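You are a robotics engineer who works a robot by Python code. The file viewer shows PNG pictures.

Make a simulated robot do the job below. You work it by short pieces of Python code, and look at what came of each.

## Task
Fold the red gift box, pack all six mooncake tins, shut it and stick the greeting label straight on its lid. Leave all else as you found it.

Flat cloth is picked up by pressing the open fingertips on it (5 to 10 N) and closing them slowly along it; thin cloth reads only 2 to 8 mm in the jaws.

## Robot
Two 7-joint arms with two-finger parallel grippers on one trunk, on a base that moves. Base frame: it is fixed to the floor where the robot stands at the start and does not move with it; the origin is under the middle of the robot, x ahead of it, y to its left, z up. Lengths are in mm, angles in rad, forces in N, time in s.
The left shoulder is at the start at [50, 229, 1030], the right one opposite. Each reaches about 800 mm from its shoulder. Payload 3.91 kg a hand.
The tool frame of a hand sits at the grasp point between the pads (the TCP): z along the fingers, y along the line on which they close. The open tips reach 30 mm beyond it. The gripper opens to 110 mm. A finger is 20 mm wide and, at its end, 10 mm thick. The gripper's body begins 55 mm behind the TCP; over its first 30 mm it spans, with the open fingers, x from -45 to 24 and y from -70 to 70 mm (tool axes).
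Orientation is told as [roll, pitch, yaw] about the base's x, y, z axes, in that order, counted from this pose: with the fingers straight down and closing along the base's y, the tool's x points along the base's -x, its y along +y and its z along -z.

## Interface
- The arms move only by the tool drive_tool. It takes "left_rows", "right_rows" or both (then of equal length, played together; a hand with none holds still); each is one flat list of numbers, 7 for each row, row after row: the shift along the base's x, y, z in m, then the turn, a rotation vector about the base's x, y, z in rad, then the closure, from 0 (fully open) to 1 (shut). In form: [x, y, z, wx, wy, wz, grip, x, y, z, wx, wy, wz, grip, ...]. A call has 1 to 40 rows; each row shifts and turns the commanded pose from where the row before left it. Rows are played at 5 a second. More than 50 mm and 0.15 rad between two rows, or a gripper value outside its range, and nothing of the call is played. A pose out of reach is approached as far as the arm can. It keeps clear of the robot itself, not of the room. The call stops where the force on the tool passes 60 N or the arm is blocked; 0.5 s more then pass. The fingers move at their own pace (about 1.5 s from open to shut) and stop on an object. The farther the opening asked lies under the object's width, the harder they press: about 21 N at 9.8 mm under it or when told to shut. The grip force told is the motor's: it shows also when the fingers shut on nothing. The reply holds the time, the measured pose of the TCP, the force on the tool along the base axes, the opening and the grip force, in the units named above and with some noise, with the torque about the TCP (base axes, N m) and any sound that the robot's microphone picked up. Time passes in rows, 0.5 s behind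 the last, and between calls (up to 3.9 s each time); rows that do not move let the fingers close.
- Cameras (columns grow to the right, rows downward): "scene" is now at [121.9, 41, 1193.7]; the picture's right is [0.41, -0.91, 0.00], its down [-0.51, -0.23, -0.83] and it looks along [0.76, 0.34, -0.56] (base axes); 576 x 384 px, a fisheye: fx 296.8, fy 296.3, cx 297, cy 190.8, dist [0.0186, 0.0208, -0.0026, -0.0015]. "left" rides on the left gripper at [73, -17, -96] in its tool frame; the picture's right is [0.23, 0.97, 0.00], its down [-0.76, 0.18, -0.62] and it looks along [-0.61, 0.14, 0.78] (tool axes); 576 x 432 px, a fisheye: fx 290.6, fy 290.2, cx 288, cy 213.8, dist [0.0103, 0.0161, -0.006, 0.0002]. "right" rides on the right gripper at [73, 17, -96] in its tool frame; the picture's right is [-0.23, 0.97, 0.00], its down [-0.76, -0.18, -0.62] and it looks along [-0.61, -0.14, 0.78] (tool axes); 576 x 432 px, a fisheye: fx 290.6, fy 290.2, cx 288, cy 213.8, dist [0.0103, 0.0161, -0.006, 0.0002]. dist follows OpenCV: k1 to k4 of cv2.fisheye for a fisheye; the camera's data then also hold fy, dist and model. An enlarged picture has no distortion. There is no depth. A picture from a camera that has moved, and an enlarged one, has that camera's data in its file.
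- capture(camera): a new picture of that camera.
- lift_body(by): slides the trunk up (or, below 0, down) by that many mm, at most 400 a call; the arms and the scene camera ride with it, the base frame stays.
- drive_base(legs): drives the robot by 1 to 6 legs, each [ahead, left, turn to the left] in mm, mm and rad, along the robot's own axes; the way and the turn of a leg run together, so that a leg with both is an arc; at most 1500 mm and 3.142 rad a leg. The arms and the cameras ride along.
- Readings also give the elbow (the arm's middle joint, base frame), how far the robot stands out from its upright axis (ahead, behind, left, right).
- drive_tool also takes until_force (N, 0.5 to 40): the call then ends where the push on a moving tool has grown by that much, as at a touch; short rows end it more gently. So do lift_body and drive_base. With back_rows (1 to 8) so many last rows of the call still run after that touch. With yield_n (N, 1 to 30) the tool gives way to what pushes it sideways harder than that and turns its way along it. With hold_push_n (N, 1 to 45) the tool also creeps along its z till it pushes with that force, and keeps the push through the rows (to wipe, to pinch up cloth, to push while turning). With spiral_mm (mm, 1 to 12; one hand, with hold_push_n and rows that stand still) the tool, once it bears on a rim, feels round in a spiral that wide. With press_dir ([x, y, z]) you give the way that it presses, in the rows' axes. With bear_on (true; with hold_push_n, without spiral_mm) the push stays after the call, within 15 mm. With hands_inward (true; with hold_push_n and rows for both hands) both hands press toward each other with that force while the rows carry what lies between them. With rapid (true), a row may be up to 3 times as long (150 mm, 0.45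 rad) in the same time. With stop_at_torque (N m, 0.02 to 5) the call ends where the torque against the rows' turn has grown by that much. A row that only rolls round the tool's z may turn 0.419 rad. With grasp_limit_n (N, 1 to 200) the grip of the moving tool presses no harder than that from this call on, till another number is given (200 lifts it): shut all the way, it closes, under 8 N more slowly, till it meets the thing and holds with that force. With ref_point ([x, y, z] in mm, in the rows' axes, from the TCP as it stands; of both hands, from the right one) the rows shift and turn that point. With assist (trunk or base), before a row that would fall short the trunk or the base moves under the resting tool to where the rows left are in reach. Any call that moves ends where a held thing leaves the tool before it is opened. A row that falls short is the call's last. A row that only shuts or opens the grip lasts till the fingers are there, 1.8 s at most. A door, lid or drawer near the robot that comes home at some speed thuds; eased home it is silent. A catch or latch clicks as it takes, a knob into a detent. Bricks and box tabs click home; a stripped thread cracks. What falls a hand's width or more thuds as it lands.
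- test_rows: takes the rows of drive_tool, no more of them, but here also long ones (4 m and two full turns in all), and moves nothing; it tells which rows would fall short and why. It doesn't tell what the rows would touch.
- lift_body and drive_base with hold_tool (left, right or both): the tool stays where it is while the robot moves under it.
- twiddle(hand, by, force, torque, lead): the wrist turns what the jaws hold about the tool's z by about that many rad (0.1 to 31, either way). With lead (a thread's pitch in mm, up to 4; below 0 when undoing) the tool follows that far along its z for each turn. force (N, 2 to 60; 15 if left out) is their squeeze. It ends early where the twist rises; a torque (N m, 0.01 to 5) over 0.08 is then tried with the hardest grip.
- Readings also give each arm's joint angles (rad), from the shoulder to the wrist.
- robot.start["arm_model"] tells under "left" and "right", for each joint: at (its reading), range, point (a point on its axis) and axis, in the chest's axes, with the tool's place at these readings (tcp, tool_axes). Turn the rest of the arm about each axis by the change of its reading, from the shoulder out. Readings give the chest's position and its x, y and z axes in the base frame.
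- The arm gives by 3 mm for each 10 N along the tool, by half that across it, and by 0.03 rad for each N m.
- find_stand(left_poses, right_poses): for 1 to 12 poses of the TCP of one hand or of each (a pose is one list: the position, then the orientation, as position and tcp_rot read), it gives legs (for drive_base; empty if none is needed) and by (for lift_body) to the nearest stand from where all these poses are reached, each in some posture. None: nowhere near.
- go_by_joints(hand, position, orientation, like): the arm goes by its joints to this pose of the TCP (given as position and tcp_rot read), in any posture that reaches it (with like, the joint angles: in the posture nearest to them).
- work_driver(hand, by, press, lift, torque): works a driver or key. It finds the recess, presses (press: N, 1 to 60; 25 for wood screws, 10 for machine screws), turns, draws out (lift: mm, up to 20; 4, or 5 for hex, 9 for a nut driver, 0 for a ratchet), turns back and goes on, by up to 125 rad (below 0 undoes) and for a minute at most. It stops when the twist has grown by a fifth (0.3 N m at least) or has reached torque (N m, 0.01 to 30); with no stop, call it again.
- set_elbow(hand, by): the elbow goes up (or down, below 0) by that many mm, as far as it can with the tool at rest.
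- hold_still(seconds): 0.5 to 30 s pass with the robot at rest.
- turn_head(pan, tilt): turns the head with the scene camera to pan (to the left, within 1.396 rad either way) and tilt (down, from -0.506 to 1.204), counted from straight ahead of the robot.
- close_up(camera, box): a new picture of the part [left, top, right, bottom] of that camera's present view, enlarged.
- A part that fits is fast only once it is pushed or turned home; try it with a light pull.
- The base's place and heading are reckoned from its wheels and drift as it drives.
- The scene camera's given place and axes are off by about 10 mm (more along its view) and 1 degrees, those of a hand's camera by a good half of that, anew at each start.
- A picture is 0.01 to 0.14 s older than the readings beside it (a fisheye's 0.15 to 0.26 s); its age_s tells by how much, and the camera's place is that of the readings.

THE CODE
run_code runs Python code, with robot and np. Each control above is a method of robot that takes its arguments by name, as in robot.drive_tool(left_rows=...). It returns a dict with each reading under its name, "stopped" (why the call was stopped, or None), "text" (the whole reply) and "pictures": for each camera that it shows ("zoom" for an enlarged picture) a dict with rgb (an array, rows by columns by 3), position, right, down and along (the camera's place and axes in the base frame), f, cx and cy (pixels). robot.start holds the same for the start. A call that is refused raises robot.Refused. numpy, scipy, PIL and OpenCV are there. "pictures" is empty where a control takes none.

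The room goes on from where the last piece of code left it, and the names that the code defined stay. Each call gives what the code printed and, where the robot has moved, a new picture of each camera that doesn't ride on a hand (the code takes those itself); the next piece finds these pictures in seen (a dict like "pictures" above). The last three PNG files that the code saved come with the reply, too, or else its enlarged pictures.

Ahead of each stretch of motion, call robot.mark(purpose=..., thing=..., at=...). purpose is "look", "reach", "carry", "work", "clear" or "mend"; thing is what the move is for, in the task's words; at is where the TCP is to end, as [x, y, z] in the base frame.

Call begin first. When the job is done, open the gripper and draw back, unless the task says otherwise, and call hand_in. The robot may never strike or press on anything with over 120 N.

Request:
begin()

```text
The code runs in /workdir/runs/start0.
time_s: 0.0
left_position: [295.0, 294.6, 1040.0]
left_tcp_rot: [0.001, 0.0, 0.0]
left_wrist_force: [0.2, -0.5, -0.2]
left_moment: [0.0, 0.02, -0.02]
left_grip_width: 110.2
left_gripper_force: 0.0
left_joint angles: [0.003, 2.115, 0.506, 2.162, -0.845, 1.628, -2.384]
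left_elbow: [65.6, 488.1, 1197.4]
right_position: [414.2, -45.7, 935.0]
right_tcp_rot: [0.0, 0.0, 0.001]
right_wrist_force: [-0.1, -0.5, 0.3]
right_moment: [0.0, 0.0, 0.01]
right_grip_width: 109.8
right_gripper_force: 0.0
right_joint angles: [1.656, 0.393, -1.368, 1.763, -1.445, 1.785, -1.749]
right_elbow: [340.0, -327.5, 1060.3]
trunk travel left (down, up): [-250.0, 253.0]
robot x, y, heading: [-2.6, -0.6, -0.002]
stands out: [459.0, 295.0, 563.0, 389.0]
chest position: [0.0, -0.4, 1030.0]
chest axes: [[1.0, 0.0, 0.0], [0.0, 1.0, 0.0], [0.0, 0.0, 1.0]]
head pan, tilt: [0.417, 0.59]
at 0 s; pictures: scene
```

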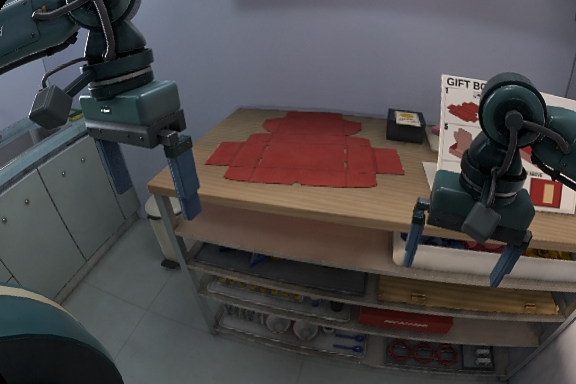

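```python
import json
from PIL import Image
print(robot.start.keys())
print(robot.start['text'])
print(robot.start['arm_model'])
p=robot.start['pictures']['scene']
print({k:v for k,v in p.items() if k!='rgb'})
r=robot.close_up(camera='scene', box=[190,90,420,210])
print(r['text'])
Image.fromarray(r['pictures']['zoom']['rgb']).save('a.png')
r=robot.close_up(camera='scene', box=[380,60,576,230])
Image.fromarray(r['pictures']['zoom']['rgb']).save('b.png')
print({k:v for k,v in r['pictures']['zoom'].items() if k!='rgb'}, r['pictures']['zoom']['rgb'].shape)
```

```text
dict_keys(['stopped', 'text', 'time_s', 'left_position', 'left_tcp_rot', 'left_wrist_force', 'left_moment', 'left_grip_width', 'left_gripper_force', 'left_joint angles', 'left_elbow', 'right_position', 'right_tcp_rot', 'right_wrist_force', 'right_moment', 'right_grip_width', 'right_gripper_force', 'right_joint angles', 'right_elbow', 'trunk travel left (down, up)', 'robot x, y, heading', 'stands out', 'chest position', 'chest axes', 'head pan, tilt', 'pictures', 'arm_model'])
time_s: 0.0
left_position: [295.0, 294.6, 1040.0]
left_tcp_rot: [0.001, 0.0, 0.0]
left_wrist_force: [0.2, -0.5, -0.2]
left_moment: [0.0, 0.02, -0.02]
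left_grip_width: 110.2
left_gripper_force: 0.0
left_joint angles: [0.003, 2.115, 0.506, 2.162, -0.845, 1.628, -2.384]
left_elbow: [65.6, 488.1, 1197.4]
right_position: [414.2, -45.7, 935.0]
right_tcp_rot: [0.0, 0.0, 0.001]
right_wrist_force: [-0.1, -0.5, 0.3]
right_moment: [0.0, 0.0, 0.01]
right_grip_width: 109.8
right_gripper_force: 0.0
right_joint angles: [1.656, 0.393, -1.368, 1.763, -1.445, 1.785, -1.749]
right_elbow: [340.0, -327.5, 1060.3]
trunk travel left (down, up): [-250.0, 253.0]
robot x, y, heading: [-2.6, -0.6, -0.002]
stands out: [459.0, 295.0, 563.0, 389.0]
chest position: [0.0, -0.4, 1030.0]
chest axes: [[1.0, 0.0, 0.0], [0.0, 1.0, 0.0], [0.0, 0.0, 1.0]]
head pan, tilt: [0.417, 0.59]
{'left': {'at': [0.00419, 2.11516, 0.50632, 2.16264, -0.84422, 1.62909, -2.38447], 'range': [[-1.15192, 2.96706], [-0.40143, 2.56563], [-2.56563, 2.56563], [0.03491, 2.51327], [-2.86234, 2.86234], [-2.00713, 2.00713], [-3.00197, 3.00197]], 'point': [[50.0, 164.6, 0.0], [50.0, 229.0, 0.0], [49.8, 308.6, 48.2], [66.8, 489.2, 168.9], [146.1, 434.7, 187.8], [294.2, 294.9, 199.7], [294.2, 294.9, 144.7]], 'axis': [[0.0, -1.0, 0.0], [1.0, 0.0, 0.0042], [0.0022, -0.8554, -0.5179], [0.4881, 0.4529, -0.7461], [-0.7256, 0.6857, -0.0585], [0.6868, 0.7268, 0.0001], [-0.0002, 0.0, 1.0]], 'slides': [False, False, False, False, False, False, False], 'tcp': [294.2, 294.9, 9.7], 'tool_axes': [[-1.0, 0.0, -0.0002], [0.0, 1.0, 0.0], [0.0002, 0.0, -1.0]]}, 'right': {'at': [1.65702, 0.3934, -1.36799, 1.76366, -1.44478, 1.78582, -1.74934], 'range': [[-1.15192, 2.96706], [-0.40143, 2.56563], [-2.56563, 2.56563], [0.03491, 2.51327], [-2.86234, 2.86234], [-2.00713, 2.00713], [-3.00197, 3.00197]], 'point': [[50.0, -164.6, 0.0], [50.0, -229.0, 0.0], [135.6, -264.7, 7.4], [342.4, -329.8, 29.3], [378.5, -241.5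, 52.3], [414.0, -45.4, 95.8], [414.0, -45.4, 40.8]], 'axis': [[0.0, -1.0, 0.0], [0.0862, 0.0, -0.9963], [0.9201, -0.3834, 0.0796], [-0.1613, -0.186, 0.9692], [0.1739, 0.9614, 0.2134], [-0.984, 0.178, 0.0001], [0.0, 0.0001, -1.0]], 'slides': [False, False, False, False, False, False, False], 'tcp': [414.0, -45.4, -94.2], 'tool_axes': [[-1.0, 0.0003, 0.0], [0.0003, 1.0, 0.0001], [0.0, 0.0001, -1.0]]}}
{'position': array([ 121.9,   41. , 1193.7]), 'right': array([ 0.4052, -0.9142,  0.    ]), 'down': array([-0.5082, -0.2252, -0.8313]), 'along': array([ 0.76  ,  0.3368, -0.5558]), 'f': 296.8, 'cx': 297.0, 'cy': 190.8, 'fy': 296.3, 'dist': array([ 0.0186,  0.0208, -0.0026, -0.0015]), 'model': 'fisheye', 'age_s': 0.248}
2.29 times; it has an f, cx and cy of its own
{'position': array([ 121.9,   41. , 1193.7]), 'right': array([ 0.4052, -0.9142,  0.    ]), 'down': array([-0.5082, -0.2252, -0.8313]), 'along': array([ 0.76  ,  0.3368, -0.5558]), 'f': 509.6, 'cx': -147.0, 'cy': 410.6, 'age_s': 0.248} (576, 576, 3)
at 0 s; pictures: a.png, b.png
```

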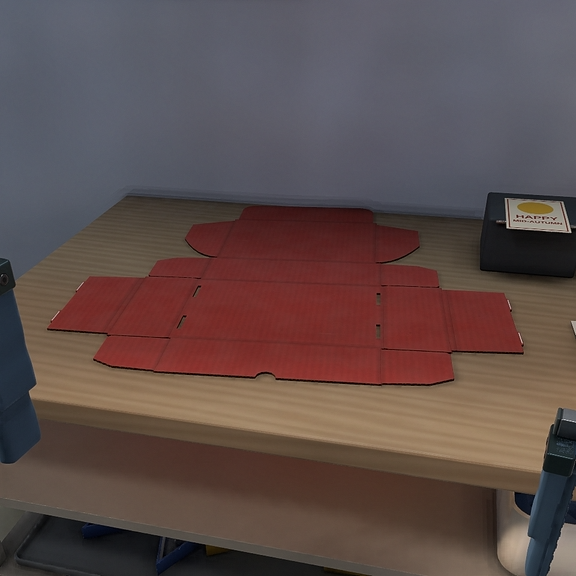

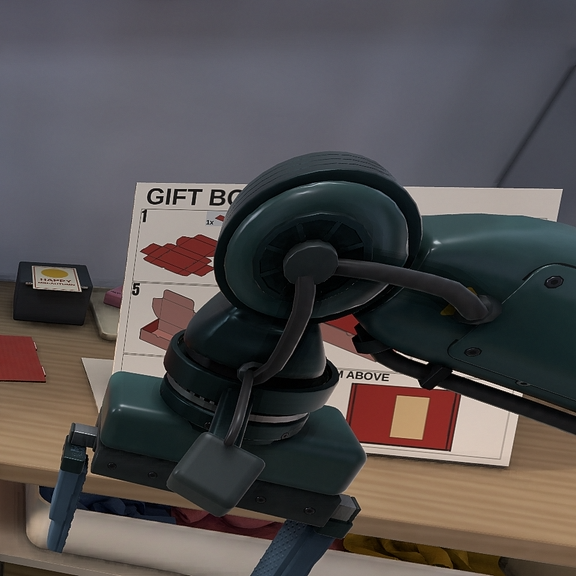

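```python
for c in ['left','right']:
    r=robot.capture(camera=c)
    p=r['pictures'][c]
    print({k:v for k,v in p.items() if k!='rgb'})
    Image.fromarray(p['rgb']).save(c+'.png')
```

```text
{'position': array([ 222. ,  277.4, 1135.9]), 'right': array([-2.289e-01,  9.734e-01, -1.000e-04]), 'down': array([0.7606, 0.1788, 0.6241]), 'along': array([ 0.6075,  0.1428, -0.7814]), 'f': 290.6, 'cx': 288.0, 'cy': 213.8, 'fy': 290.2, 'dist': array([ 0.0103,  0.0161, -0.006 ,  0.0002]), 'model': 'fisheye', 'age_s': 0.243}
{'position': array([ 341.6,  -29.1, 1031.3]), 'right': array([0.2283, 0.9736, 0.0014]), 'down': array([ 0.762 , -0.1796,  0.6223]), 'along': array([ 0.606 , -0.141 , -0.7829]), 'f': 290.6, 'cx': 288.0, 'cy': 213.8, 'fy': 290.2, 'dist': array([ 0.0103,  0.0161, -0.006 ,  0.0002]), 'model': 'fisheye', 'age_s': 0.193}
at 0 s; pictures: left.png, right.png
```

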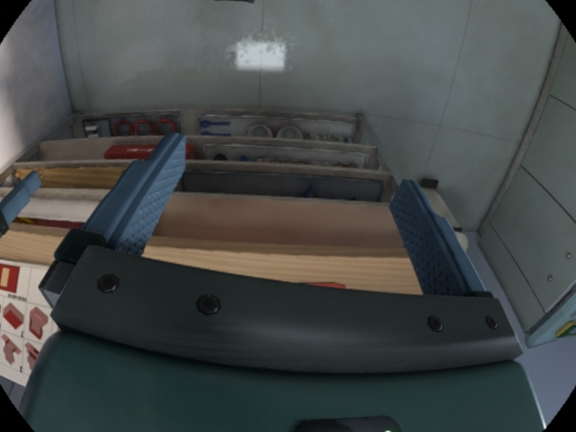

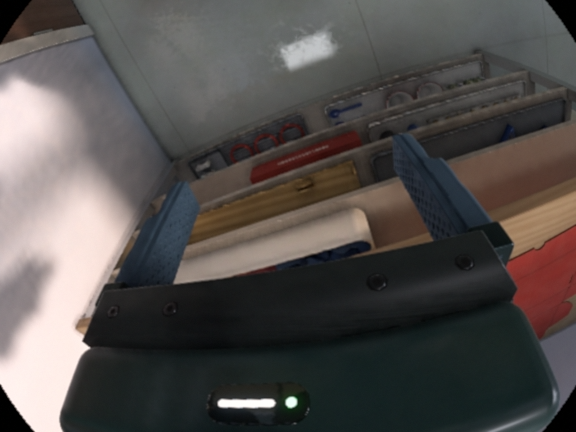

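```python
import cv2
from scipy.spatial.transform import Rotation as Rot
def ray(p,u,v):
    if p.get('model')=='fisheye':
        x=(u-p['cx'])/p['f']; y=(v-p['cy'])/p['fy']
        td=np.hypot(x,y); k=p['dist']; t=td
        for i in range(20):
            t=td/(1+k[0]*t**2+k[1]*t**4+k[2]*t**6+k[3]*t**8)
        s=np.sin(t)/td if td>1e-9 else 1
        d=np.array([x*s,y*s,np.cos(t)])
    else:
        d=np.array([(u-p['cx'])/p['f'],(v-p['cy'])/p.get('fy',p['f']),1.]); d/=np.linalg.norm(d)
    return d[0]*p['right']+d[1]*p['down']+d[2]*p['along']
def hit(p,u,v,z):
    d=ray(p,u,v); o=p['position']; return o+d*(z-o[2])/d[2]
def proj(p,P):
    q=np.asarray(P,float)-p['position']; x,y,z=q@p['right'],q@p['down'],q@p['along']
    if p.get('model')=='fisheye':
        r=np.hypot(x,y); t=np.arctan2(r,z); k=p['dist']; td=t*(1+k[0]*t**2+k[1]*t**4+k[2]*t**6+k[3]*t**8)
        return np.array([p['cx']+p['f']*td*x/r,p['cy']+p['fy']*td*y/r])
    return np.array([p['cx']+p['f']*x/z,p['cy']+p.get('fy',p['f'])*y/z])
def tri(obs):
    A=np.zeros((3,3));b=np.zeros(3)
    for p,u,v in obs:
        d=ray(p,u,v);M=np.eye(3)-np.outer(d,d);A+=M;b+=M@p['position']
    X=np.linalg.solve(A,b)
    return X,[np.linalg.norm(np.cross(X-p['position'],ray(p,u,v))) for p,u,v in obs]
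def save(p,name,s=1):
    im=Image.fromarray(p['rgb'])
    if s!=1: im=im.resize((int(im.width*s),int(im.height*s)),Image.LANCZOS)
    im.save(name)
def zoom(cam,box,name=None,s=1):
    p=robot.close_up(camera=cam,box=list(map(int,box)))['pictures']['zoom']
    if name: save(p,name,s)
    return p
def cap(cam,name=None,s=1):
    p=robot.capture(camera=cam)['pictures'][cam]
    if name: save(p,name,s)
    return p
S0=robot.start['pictures']['scene']
Z0={}
Z0['L']=zoom('scene',[195,100,315,195],'a.png',1.6)
Z0['R']=zoom('scene',[295,100,415,195],'b.png',1.6)
Z0['all']=zoom('scene',[190,90,420,210])
robot.mark(purpose='look',thing='mooncake tins and instruction card',at=[414,-46,935])
r=robot.turn_head(pan=-0.35,tilt=0.55)
print(r['text'])
```

```text
time_s: 1.5
left_position: [295.0, 294.6, 1040.0]
left_tcp_rot: [0.001, 0.0, 0.0]
left_wrist_force: [0.7, 0.2, -0.8]
left_moment: [-0.02, 0.01, -0.01]
left_grip_width: 110.2
left_gripper_force: 0.1
left_joint angles: [0.003, 2.115, 0.506, 2.162, -0.845, 1.628, -2.384]
left_elbow: [65.6, 488.1, 1197.4]
right_position: [414.2, -45.7, 935.0]
right_tcp_rot: [0.0, 0.0, 0.001]
right_wrist_force: [-0.3, -0.1, -0.7]
right_moment: [0.01, 0.01, -0.02]
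right_grip_width: 109.8
right_gripper_force: 0.0
right_joint angles: [1.656, 0.393, -1.368, 1.763, -1.445, 1.785, -1.749]
right_elbow: [340.0, -327.5, 1060.3]
trunk travel left (down, up): [-250.0, 253.0]
robot x, y, heading: [-2.6, -0.6, -0.002]
stands out: [459.0, 295.0, 563.0, 389.0]
chest position: [0.0, -0.4, 1030.0]
chest axes: [[1.0, 0.0, 0.0], [0.0, 1.0, 0.0], [0.0, 0.0, 1.0]]
head pan, tilt: [-0.351, 0.55]
at 2 s; pictures: scene, a.png, b.png
```

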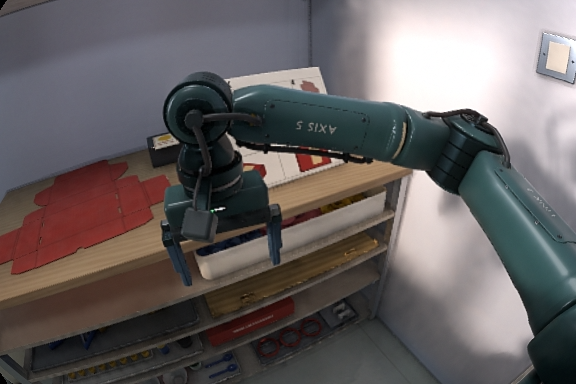

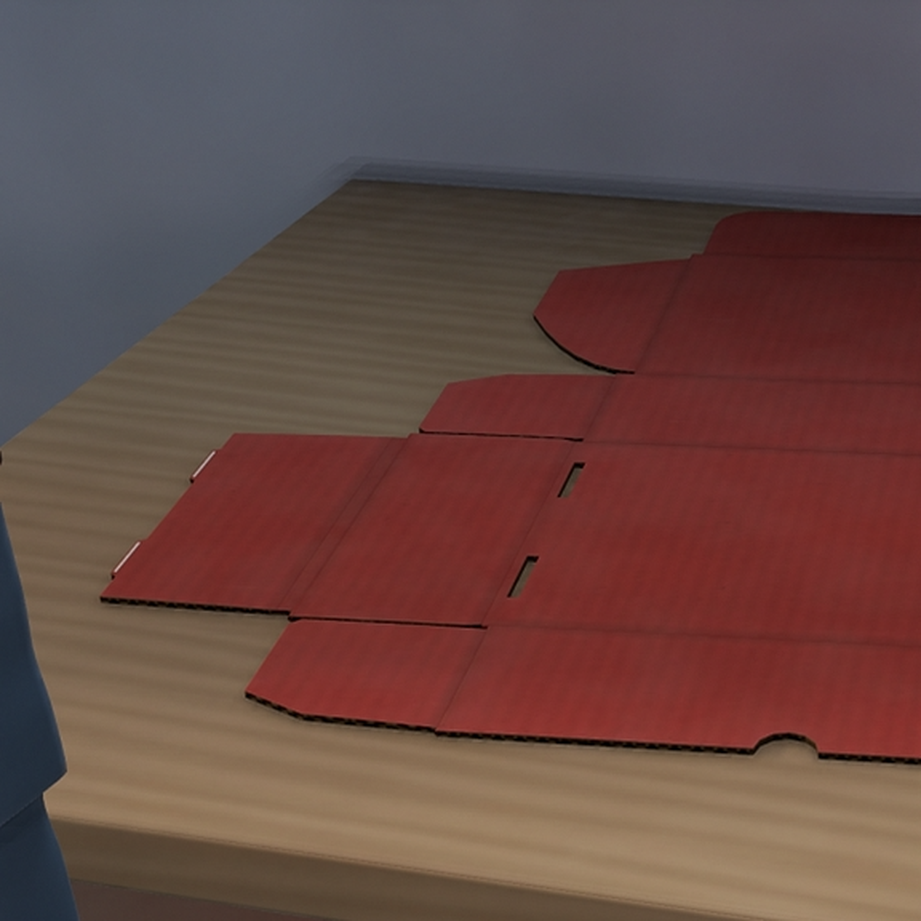

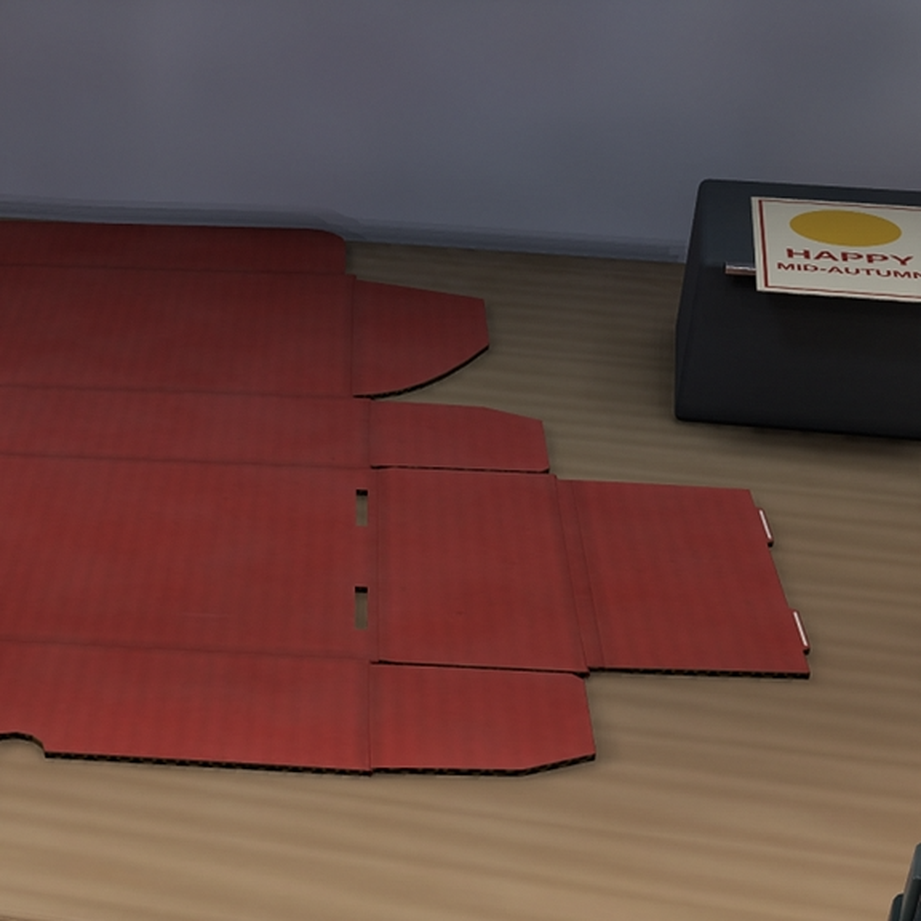

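```python
S1=seen['scene']
print({k:v for k,v in S1.items() if k!='rgb'})
Z1={}
Z1['card']=zoom('scene',[200,50,420,210],'a.png',1.6)
Z1['shelf']=zoom('scene',[170,170,420,384],'b.png',1.6)
Z1['box']=zoom('scene',[0,130,190,290],'c.png',1.6)
```

```text
{'position': array([ 125.7,  -35.4, 1197.7]), 'right': array([-0.3441, -0.9389,  0.    ]), 'down': array([-0.4904,  0.1797, -0.8527]), 'along': array([ 0.8007, -0.2934, -0.5223]), 'f': 296.8, 'cx': 297.0, 'cy': 190.8, 'fy': 296.3, 'dist': array([ 0.0186,  0.0208, -0.0026, -0.0015]), 'model': 'fisheye', 'age_s': 0.218}
at 2 s; pictures: a.png, b.png, c.png
```

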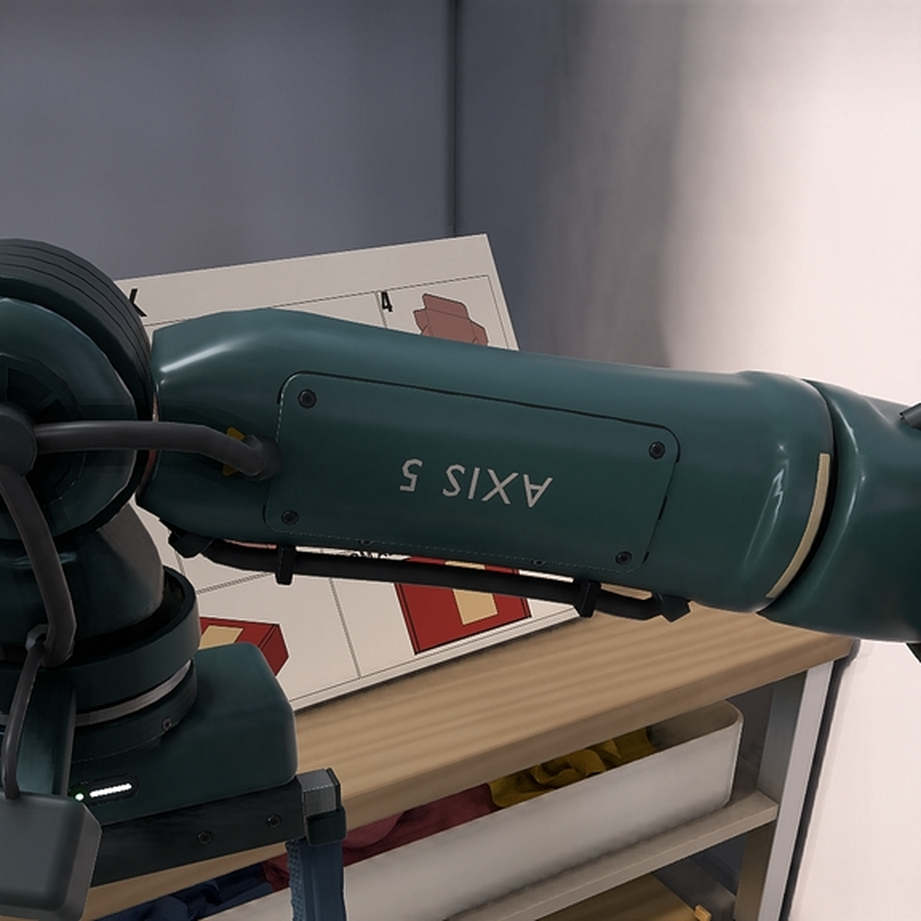

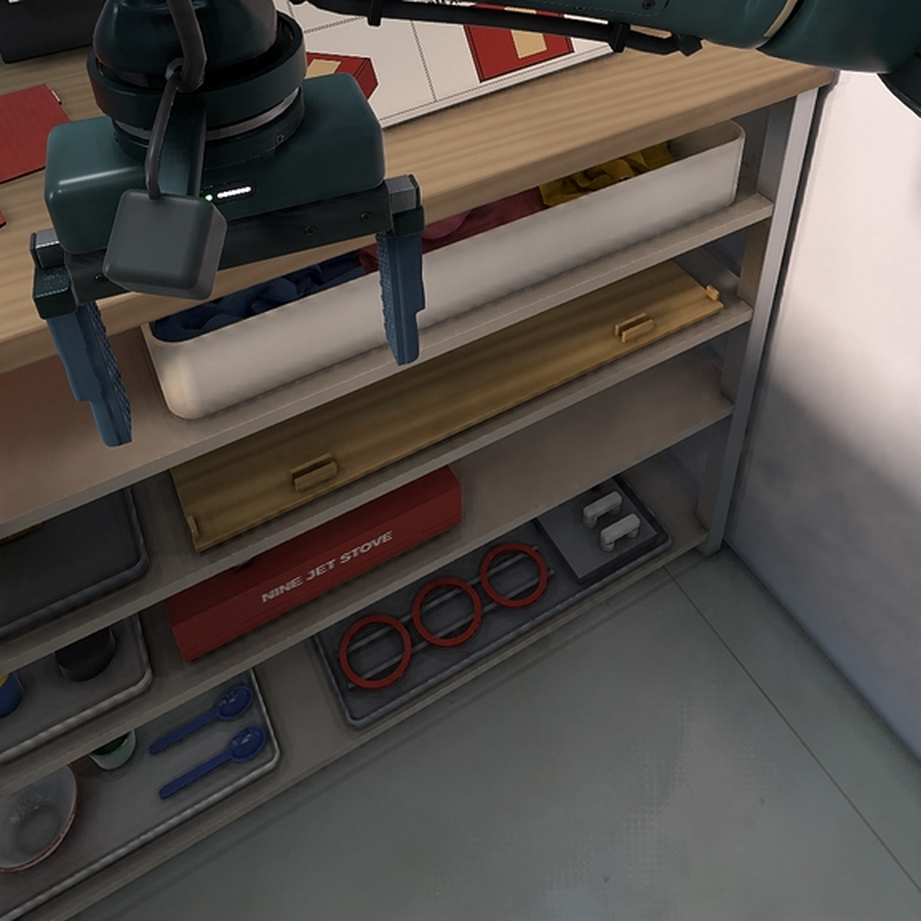

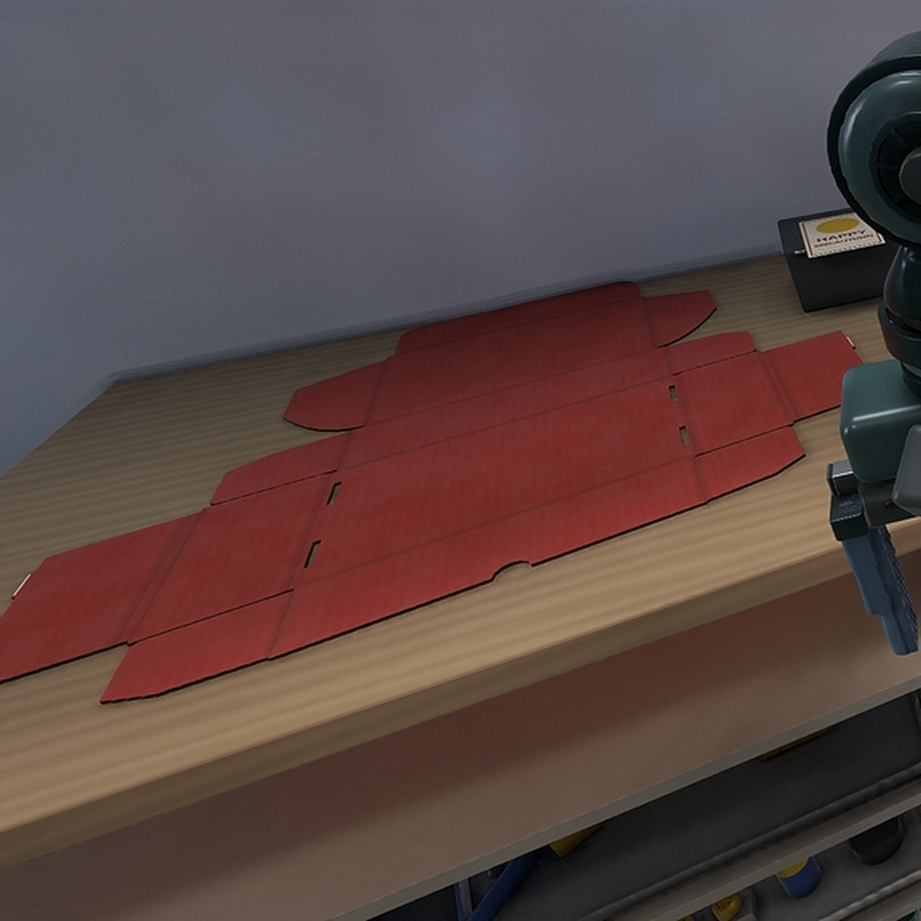

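```python
def P(p,u,v,s=1.6): return (p,u/s,v/s)
pts={
'frontL':[P(Z0['L'],436,733),P(Z1['box'],271,659)],
'frontR':[P(Z0['R'],371,773),P(Z1['box'],706,503)],
'earFL':[P(Z0['L'],246,695),P(Z1['box'],101,702)],
'earFR':[P(Z0['R'],595,757),P(Z1['box'],805,455)],
'slotLF':[P(Z0['L'],523,577),P(Z1['box'],312,555)],
'slotLB':[P(Z0['L'],571,480),P(Z1['box'],334,493)],
'slotRF':[P(Z0['R'],361,608),P(Z1['box'],684,436)],
'slotRB':[P(Z0['R'],362,508),P(Z1['box'],673,394)],
'tableBL':[P(Z0['L'],352,179),P(Z1['box'],115,380)],
'lidflapL':[P(Z0['L'],534,317),P(Z1['box'],284,417)],
}
for k,o in pts.items():
    X,e=tri(o);print(k,X.round(1),np.round(e,1))
```

```text
frontL [613.7 383.5 817.5] [6.3 6.3]
frontR [662.9 159.6 831.6] [6.1 6.1]
earFL [604.5 450.8 820.7] [6.2 6.2]
earFR [701.7  98.  830.7] [6.1 6.1]
slotLF [698.7 398.2 829.2] [7.4 7.4]
slotLB [774.8 420.2 829.2] [7.9 7.9]
slotRF [763.3 191.5 831.3] [7.2 7.2]
slotRB [832.1 211.1 834.7] [7.9 7.9]
tableBL [1031.5  686.3  835. ] [10.3 10.3]
lidflapL [912.1 513.2 830.9] [9. 9.]
at 2 s; pictures: none, as the robot has not moved
```

```python
print('table FR',hit(S1,412,170,830),'FL',hit(S0,148,185,830),'BL',hit(S0,238,108,830))
print('wall floor',hit(S1,378,315,0),hit(S1,440,383,0))
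print('counter floor',hit(S0,137,218,0),hit(S0,62,300,0))
print('card bottom',hit(Z1['card'],300/1.6,712/1.6,830),hit(Z1['card'],580/1.6,618/1.6,830))
print('label box',hit(Z0['R'],677/1.6,420/1.6,830))
def rows_lin(p0,p1,n,g,rv=(0,0,0)):
    d=(np.array(p1,float)-np.array(p0,float))/1000/n
    return [x for i in range(n) for x in [*d,*(np.array(rv)/n),g]]
print(robot.test_rows(right_rows=rows_lin([414,-46,935],[300,-295,1040],8,0))['text'])
```

```text
table FR [ 683.38941081 -586.95984973  830.        ] FL [493.55088475 608.72337588 830.        ] BL [1074.35702367  724.10714075  830.        ]
wall floor [ 751.71178289 -679.82735769    0.        ] [ 315.35586942 -739.22026899    0.        ]
counter floor [ 993.82596238 1640.91965375    0.        ] [ 237.66641164 1508.96734377    0.        ]
card bottom [ 722.61967953 -184.22950069  830.        ] [ 783.00495072 -420.28587894  830.        ]
label box [994.94995742 120.17884456 830.        ]
every row is in reach
at 2 s; pictures: scene
```

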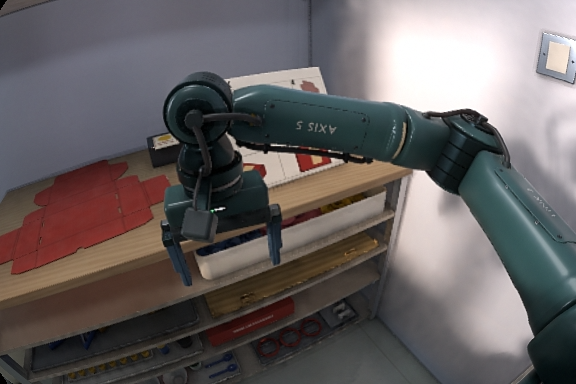

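```python
robot.mark(purpose='look',thing='instruction card',at=[300,-295,1040])
r=robot.drive_tool(right_rows=rows_lin([414,-46,935],[300,-295,1040],8,0))
print(r['text'])
S2=cap('scene')
Z2={}
Z2['card']=zoom('scene',[190,55,365,215],'a.png',1.7)
```

```text
time_s: 3.6
left_position: [295.1, 294.7, 1039.8]
left_tcp_rot: [0.001, 0.0, 0.0]
left_wrist_force: [0.9, 0.3, 0.3]
left_moment: [0.01, 0.0, -0.03]
left_grip_width: 110.2
left_gripper_force: 0.1
left_joint angles: [0.003, 2.114, 0.504, 2.166, -0.846, 1.627, -2.382]
left_elbow: [67.0, 487.9, 1198.9]
right_position: [300.0, -293.3, 1039.6]
right_tcp_rot: [0.001, 0.0, 0.003]
right_wrist_force: [-0.4, 0.2, 0.3]
right_moment: [0.0, 0.02, 0.04]
right_grip_width: 109.8
right_gripper_force: 0.1
right_joint angles: [2.061, 1.243, -1.367, 2.152, -1.028, 2.016, -2.091]
right_elbow: [150.2, -517.4, 1090.8]
right joints allow a turn about the tool's z of: [5.236, -0.873]
trunk travel left (down, up): [-250.0, 253.0]
robot x, y, heading: [-2.6, -0.6, -0.002]
stands out: [346.0, 295.0, 564.0, 581.0]
chest position: [-0.9, -0.0, 1031.3]
chest axes: [[1.0, 0.0001, -0.0003], [-0.0001, 1.0, -0.0001], [0.0003, 0.0001, 1.0]]
head pan, tilt: [-0.351, 0.55]
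at 4 s; pictures: scene, a.png
```

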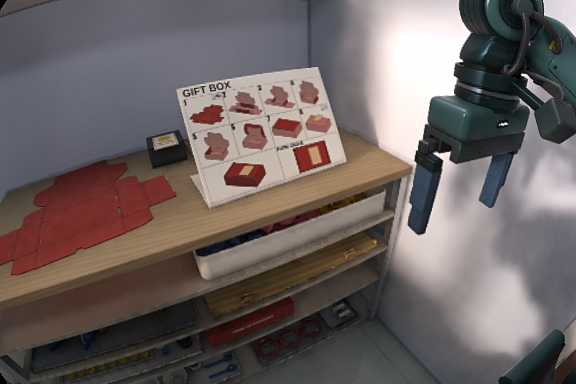

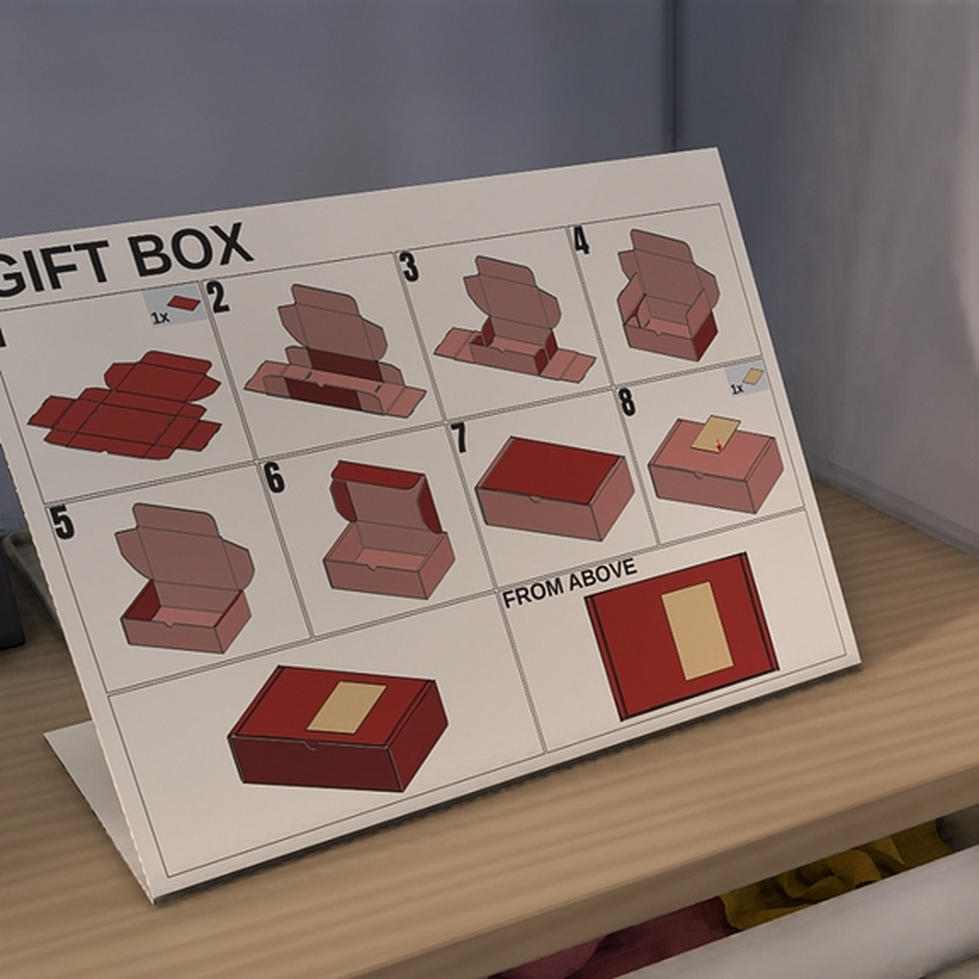

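```python
Z2['c1']=zoom('scene',[180,82,268,170],'a.png',1.8)
Z2['c2']=zoom('scene',[252,68,340,156],'b.png',1.8)
Z2['c3']=zoom('scene',[215,110,345,200],'c.png',1.8)
```

```text
at 4 s; pictures: a.png, b.png, c.png
```

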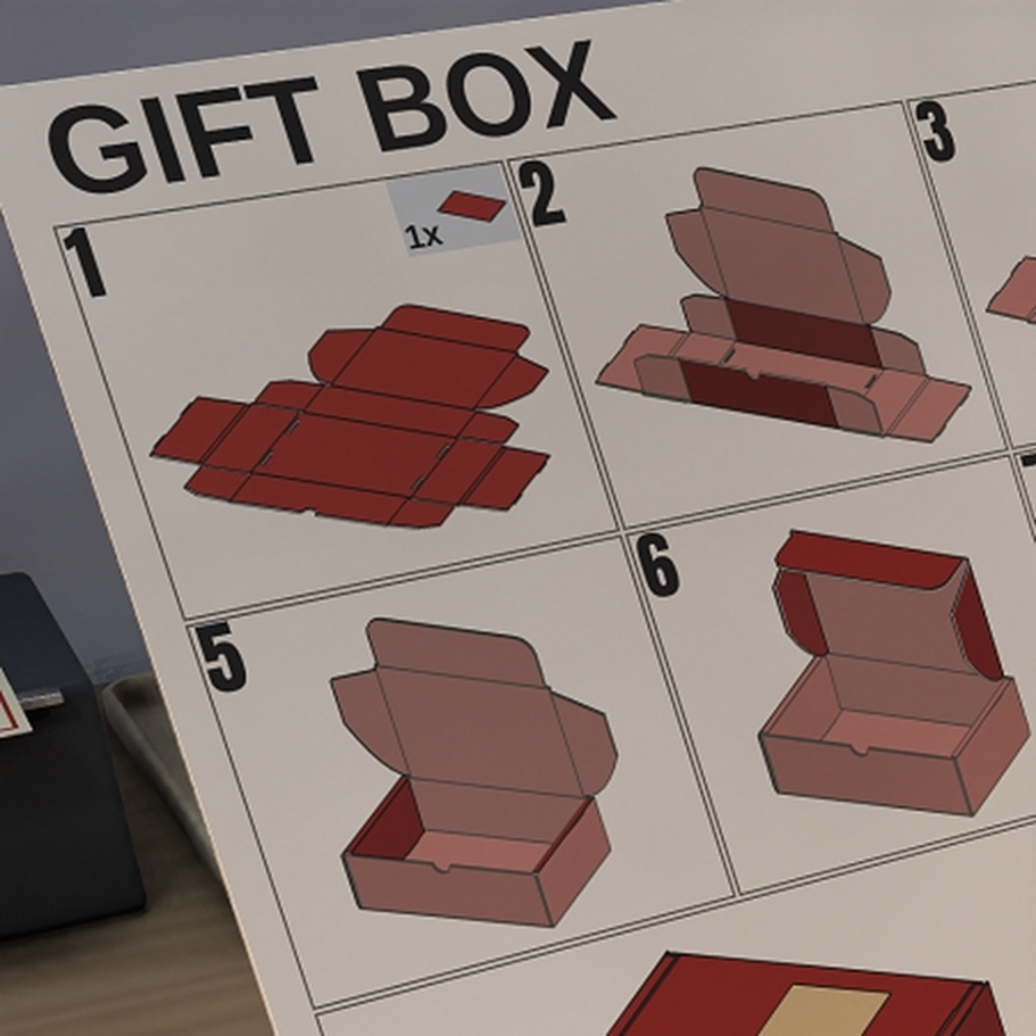

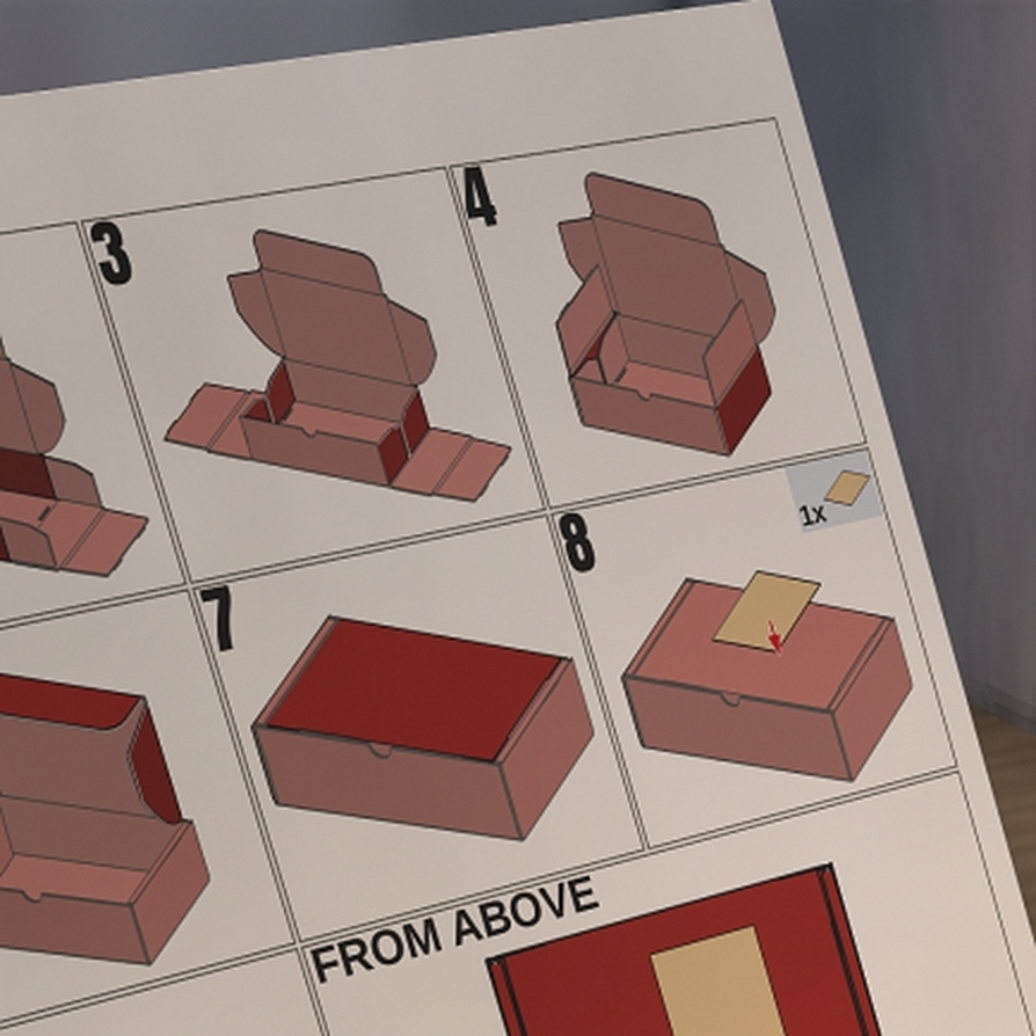

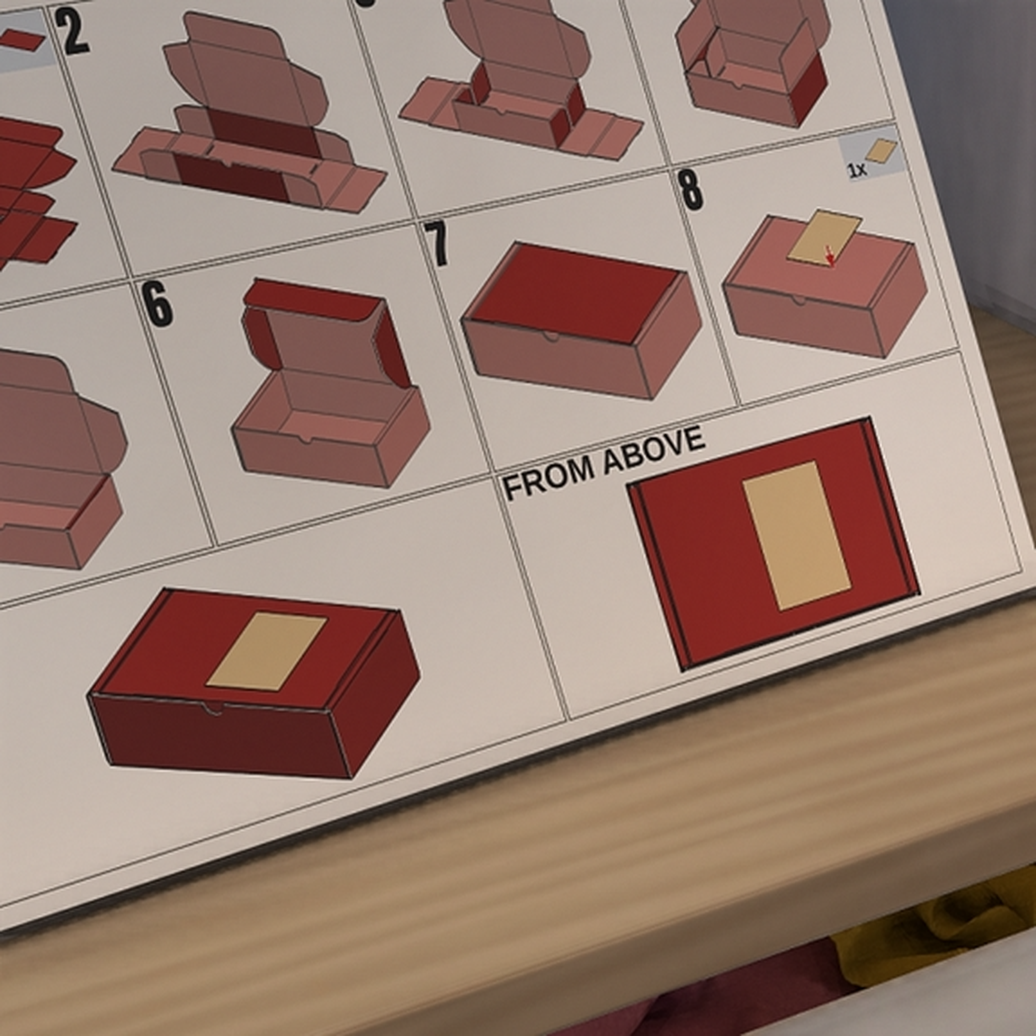

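```python
def projN(p,Pts):
    q=np.asarray(Pts,float)-p['position']; x,y,z=q@p['right'],q@p['down'],q@p['along']
    if p.get('model')=='fisheye':
        r=np.hypot(x,y)+1e-12; t=np.arctan2(r,z); k=p['dist']; td=t*(1+k[0]*t**2+k[1]*t**4+k[2]*t**6+k[3]*t**8)
        return np.stack([p['cx']+p['f']*td*x/r,p['cy']+p['fy']*td*y/r],-1)
    return np.stack([p['cx']+p['f']*x/z,p['cy']+p.get('fy',p['f'])*y/z],-1)
def rectify(ps,c,yaw,z,a_rng,b_rng,res=1.5,grid=50,name='a.png'):
    # a: forward axis (picture up), b: left axis (picture left)
    ea=np.array([np.cos(yaw),np.sin(yaw),0]);eb=np.array([-np.sin(yaw),np.cos(yaw),0])
    A=np.arange(a_rng[1],a_rng[0],-1/res);B=np.arange(b_rng[1],b_rng[0],-1/res)
    Pts=np.array([c[0],c[1],z])+A[:,None,None]*ea+B[None,:,None]*eb
    out=np.zeros((len(A),len(B),3),np.uint8)
    for p in ps:
        uv=projN(p,Pts).astype(np.float32)
        im=cv2.remap(p['rgb'],uv[...,0],uv[...,1],cv2.INTER_CUBIC)
        h,w=p['rgb'].shape[:2]
        m=(uv[...,0]>0)&(uv[...,0]<w-1)&(uv[...,1]>0)&(uv[...,1]<h-1)
        out[m]=im[m]
    out=np.clip(out.astype(float)*1.4,0,255).astype(np.uint8)
    if grid:
        for a in range(int(np.ceil(a_rng[0]/grid))*grid,a_rng[1]+1,grid):
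            y=int(round((a_rng[1]-a)*res)); cv2.line(out,(0,y),(12,y),(255,255,0),1); cv2.putText(out,str(a),(14,y+4),0,0.4,(255,255,0),1)
            for b in range(int(np.ceil(b_rng[0]/grid))*grid,b_rng[1]+1,grid):
                x=int(round((b_rng[1]-b)*res)); cv2.drawMarker(out,(x,y),(0,255,255),cv2.MARKER_CROSS,5,1)
        for b in range(int(np.ceil(b_rng[0]/grid))*grid,b_rng[1]+1,grid):
            x=int(round((b_rng[1]-b)*res)); cv2.putText(out,str(b),(x-12,12),0,0.4,(255,255,0),1)
    if name: Image.fromarray(out).save(name)
    return out
_=rectify([S0,Z0['all'],Z0['L'],Z0['R']],(765,305),0.28,830,(-300,420),(-400,400),res=1.4)
```

```text
at 4 s; pictures: a.png
```

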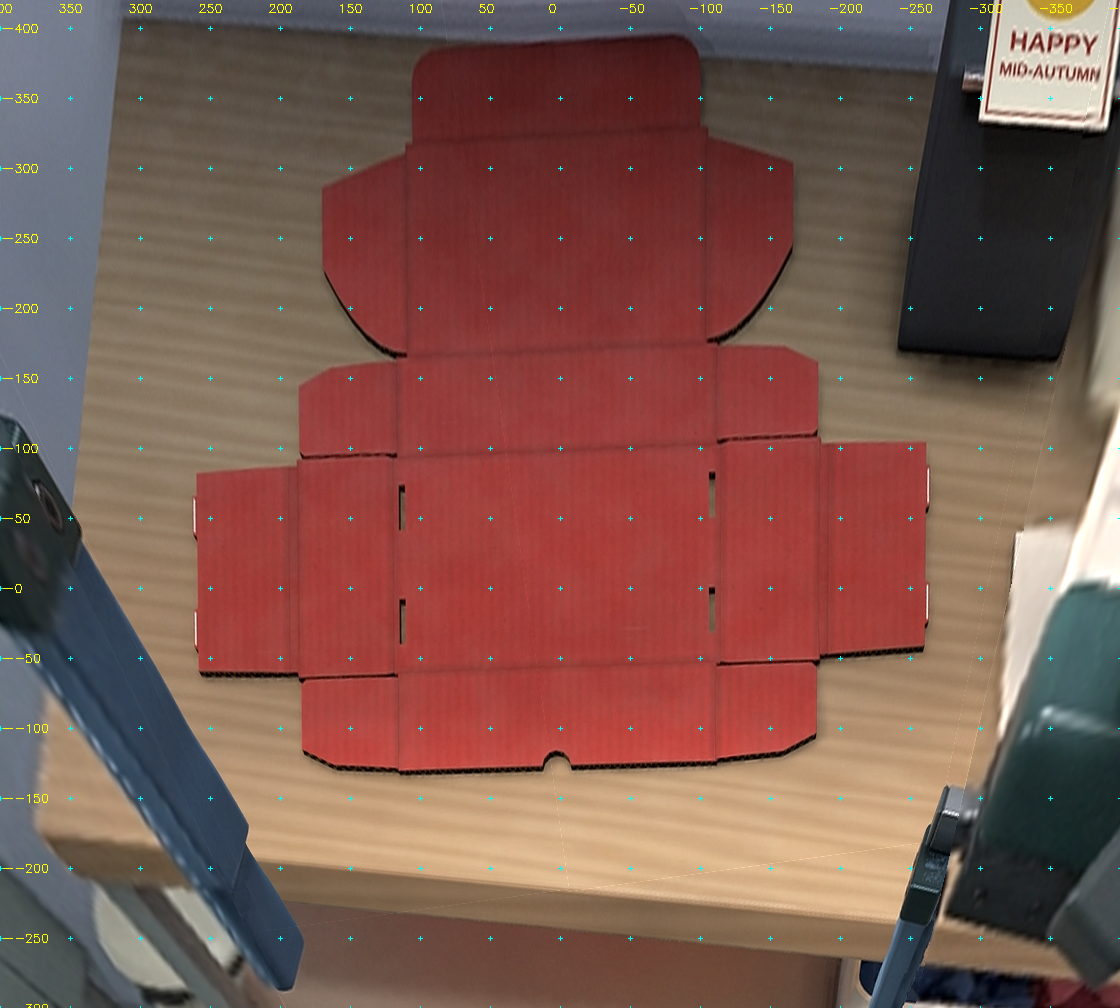

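```python
Z2['fing']=zoom('scene',[395,120,535,245],'a.png',1.5)
Z2['lab']=zoom('scene',[135,110,215,190],'b.png',1.5)
cap('right','c.png',1.5);
```

```text
at 4 s; pictures: a.png, b.png, c.png
```

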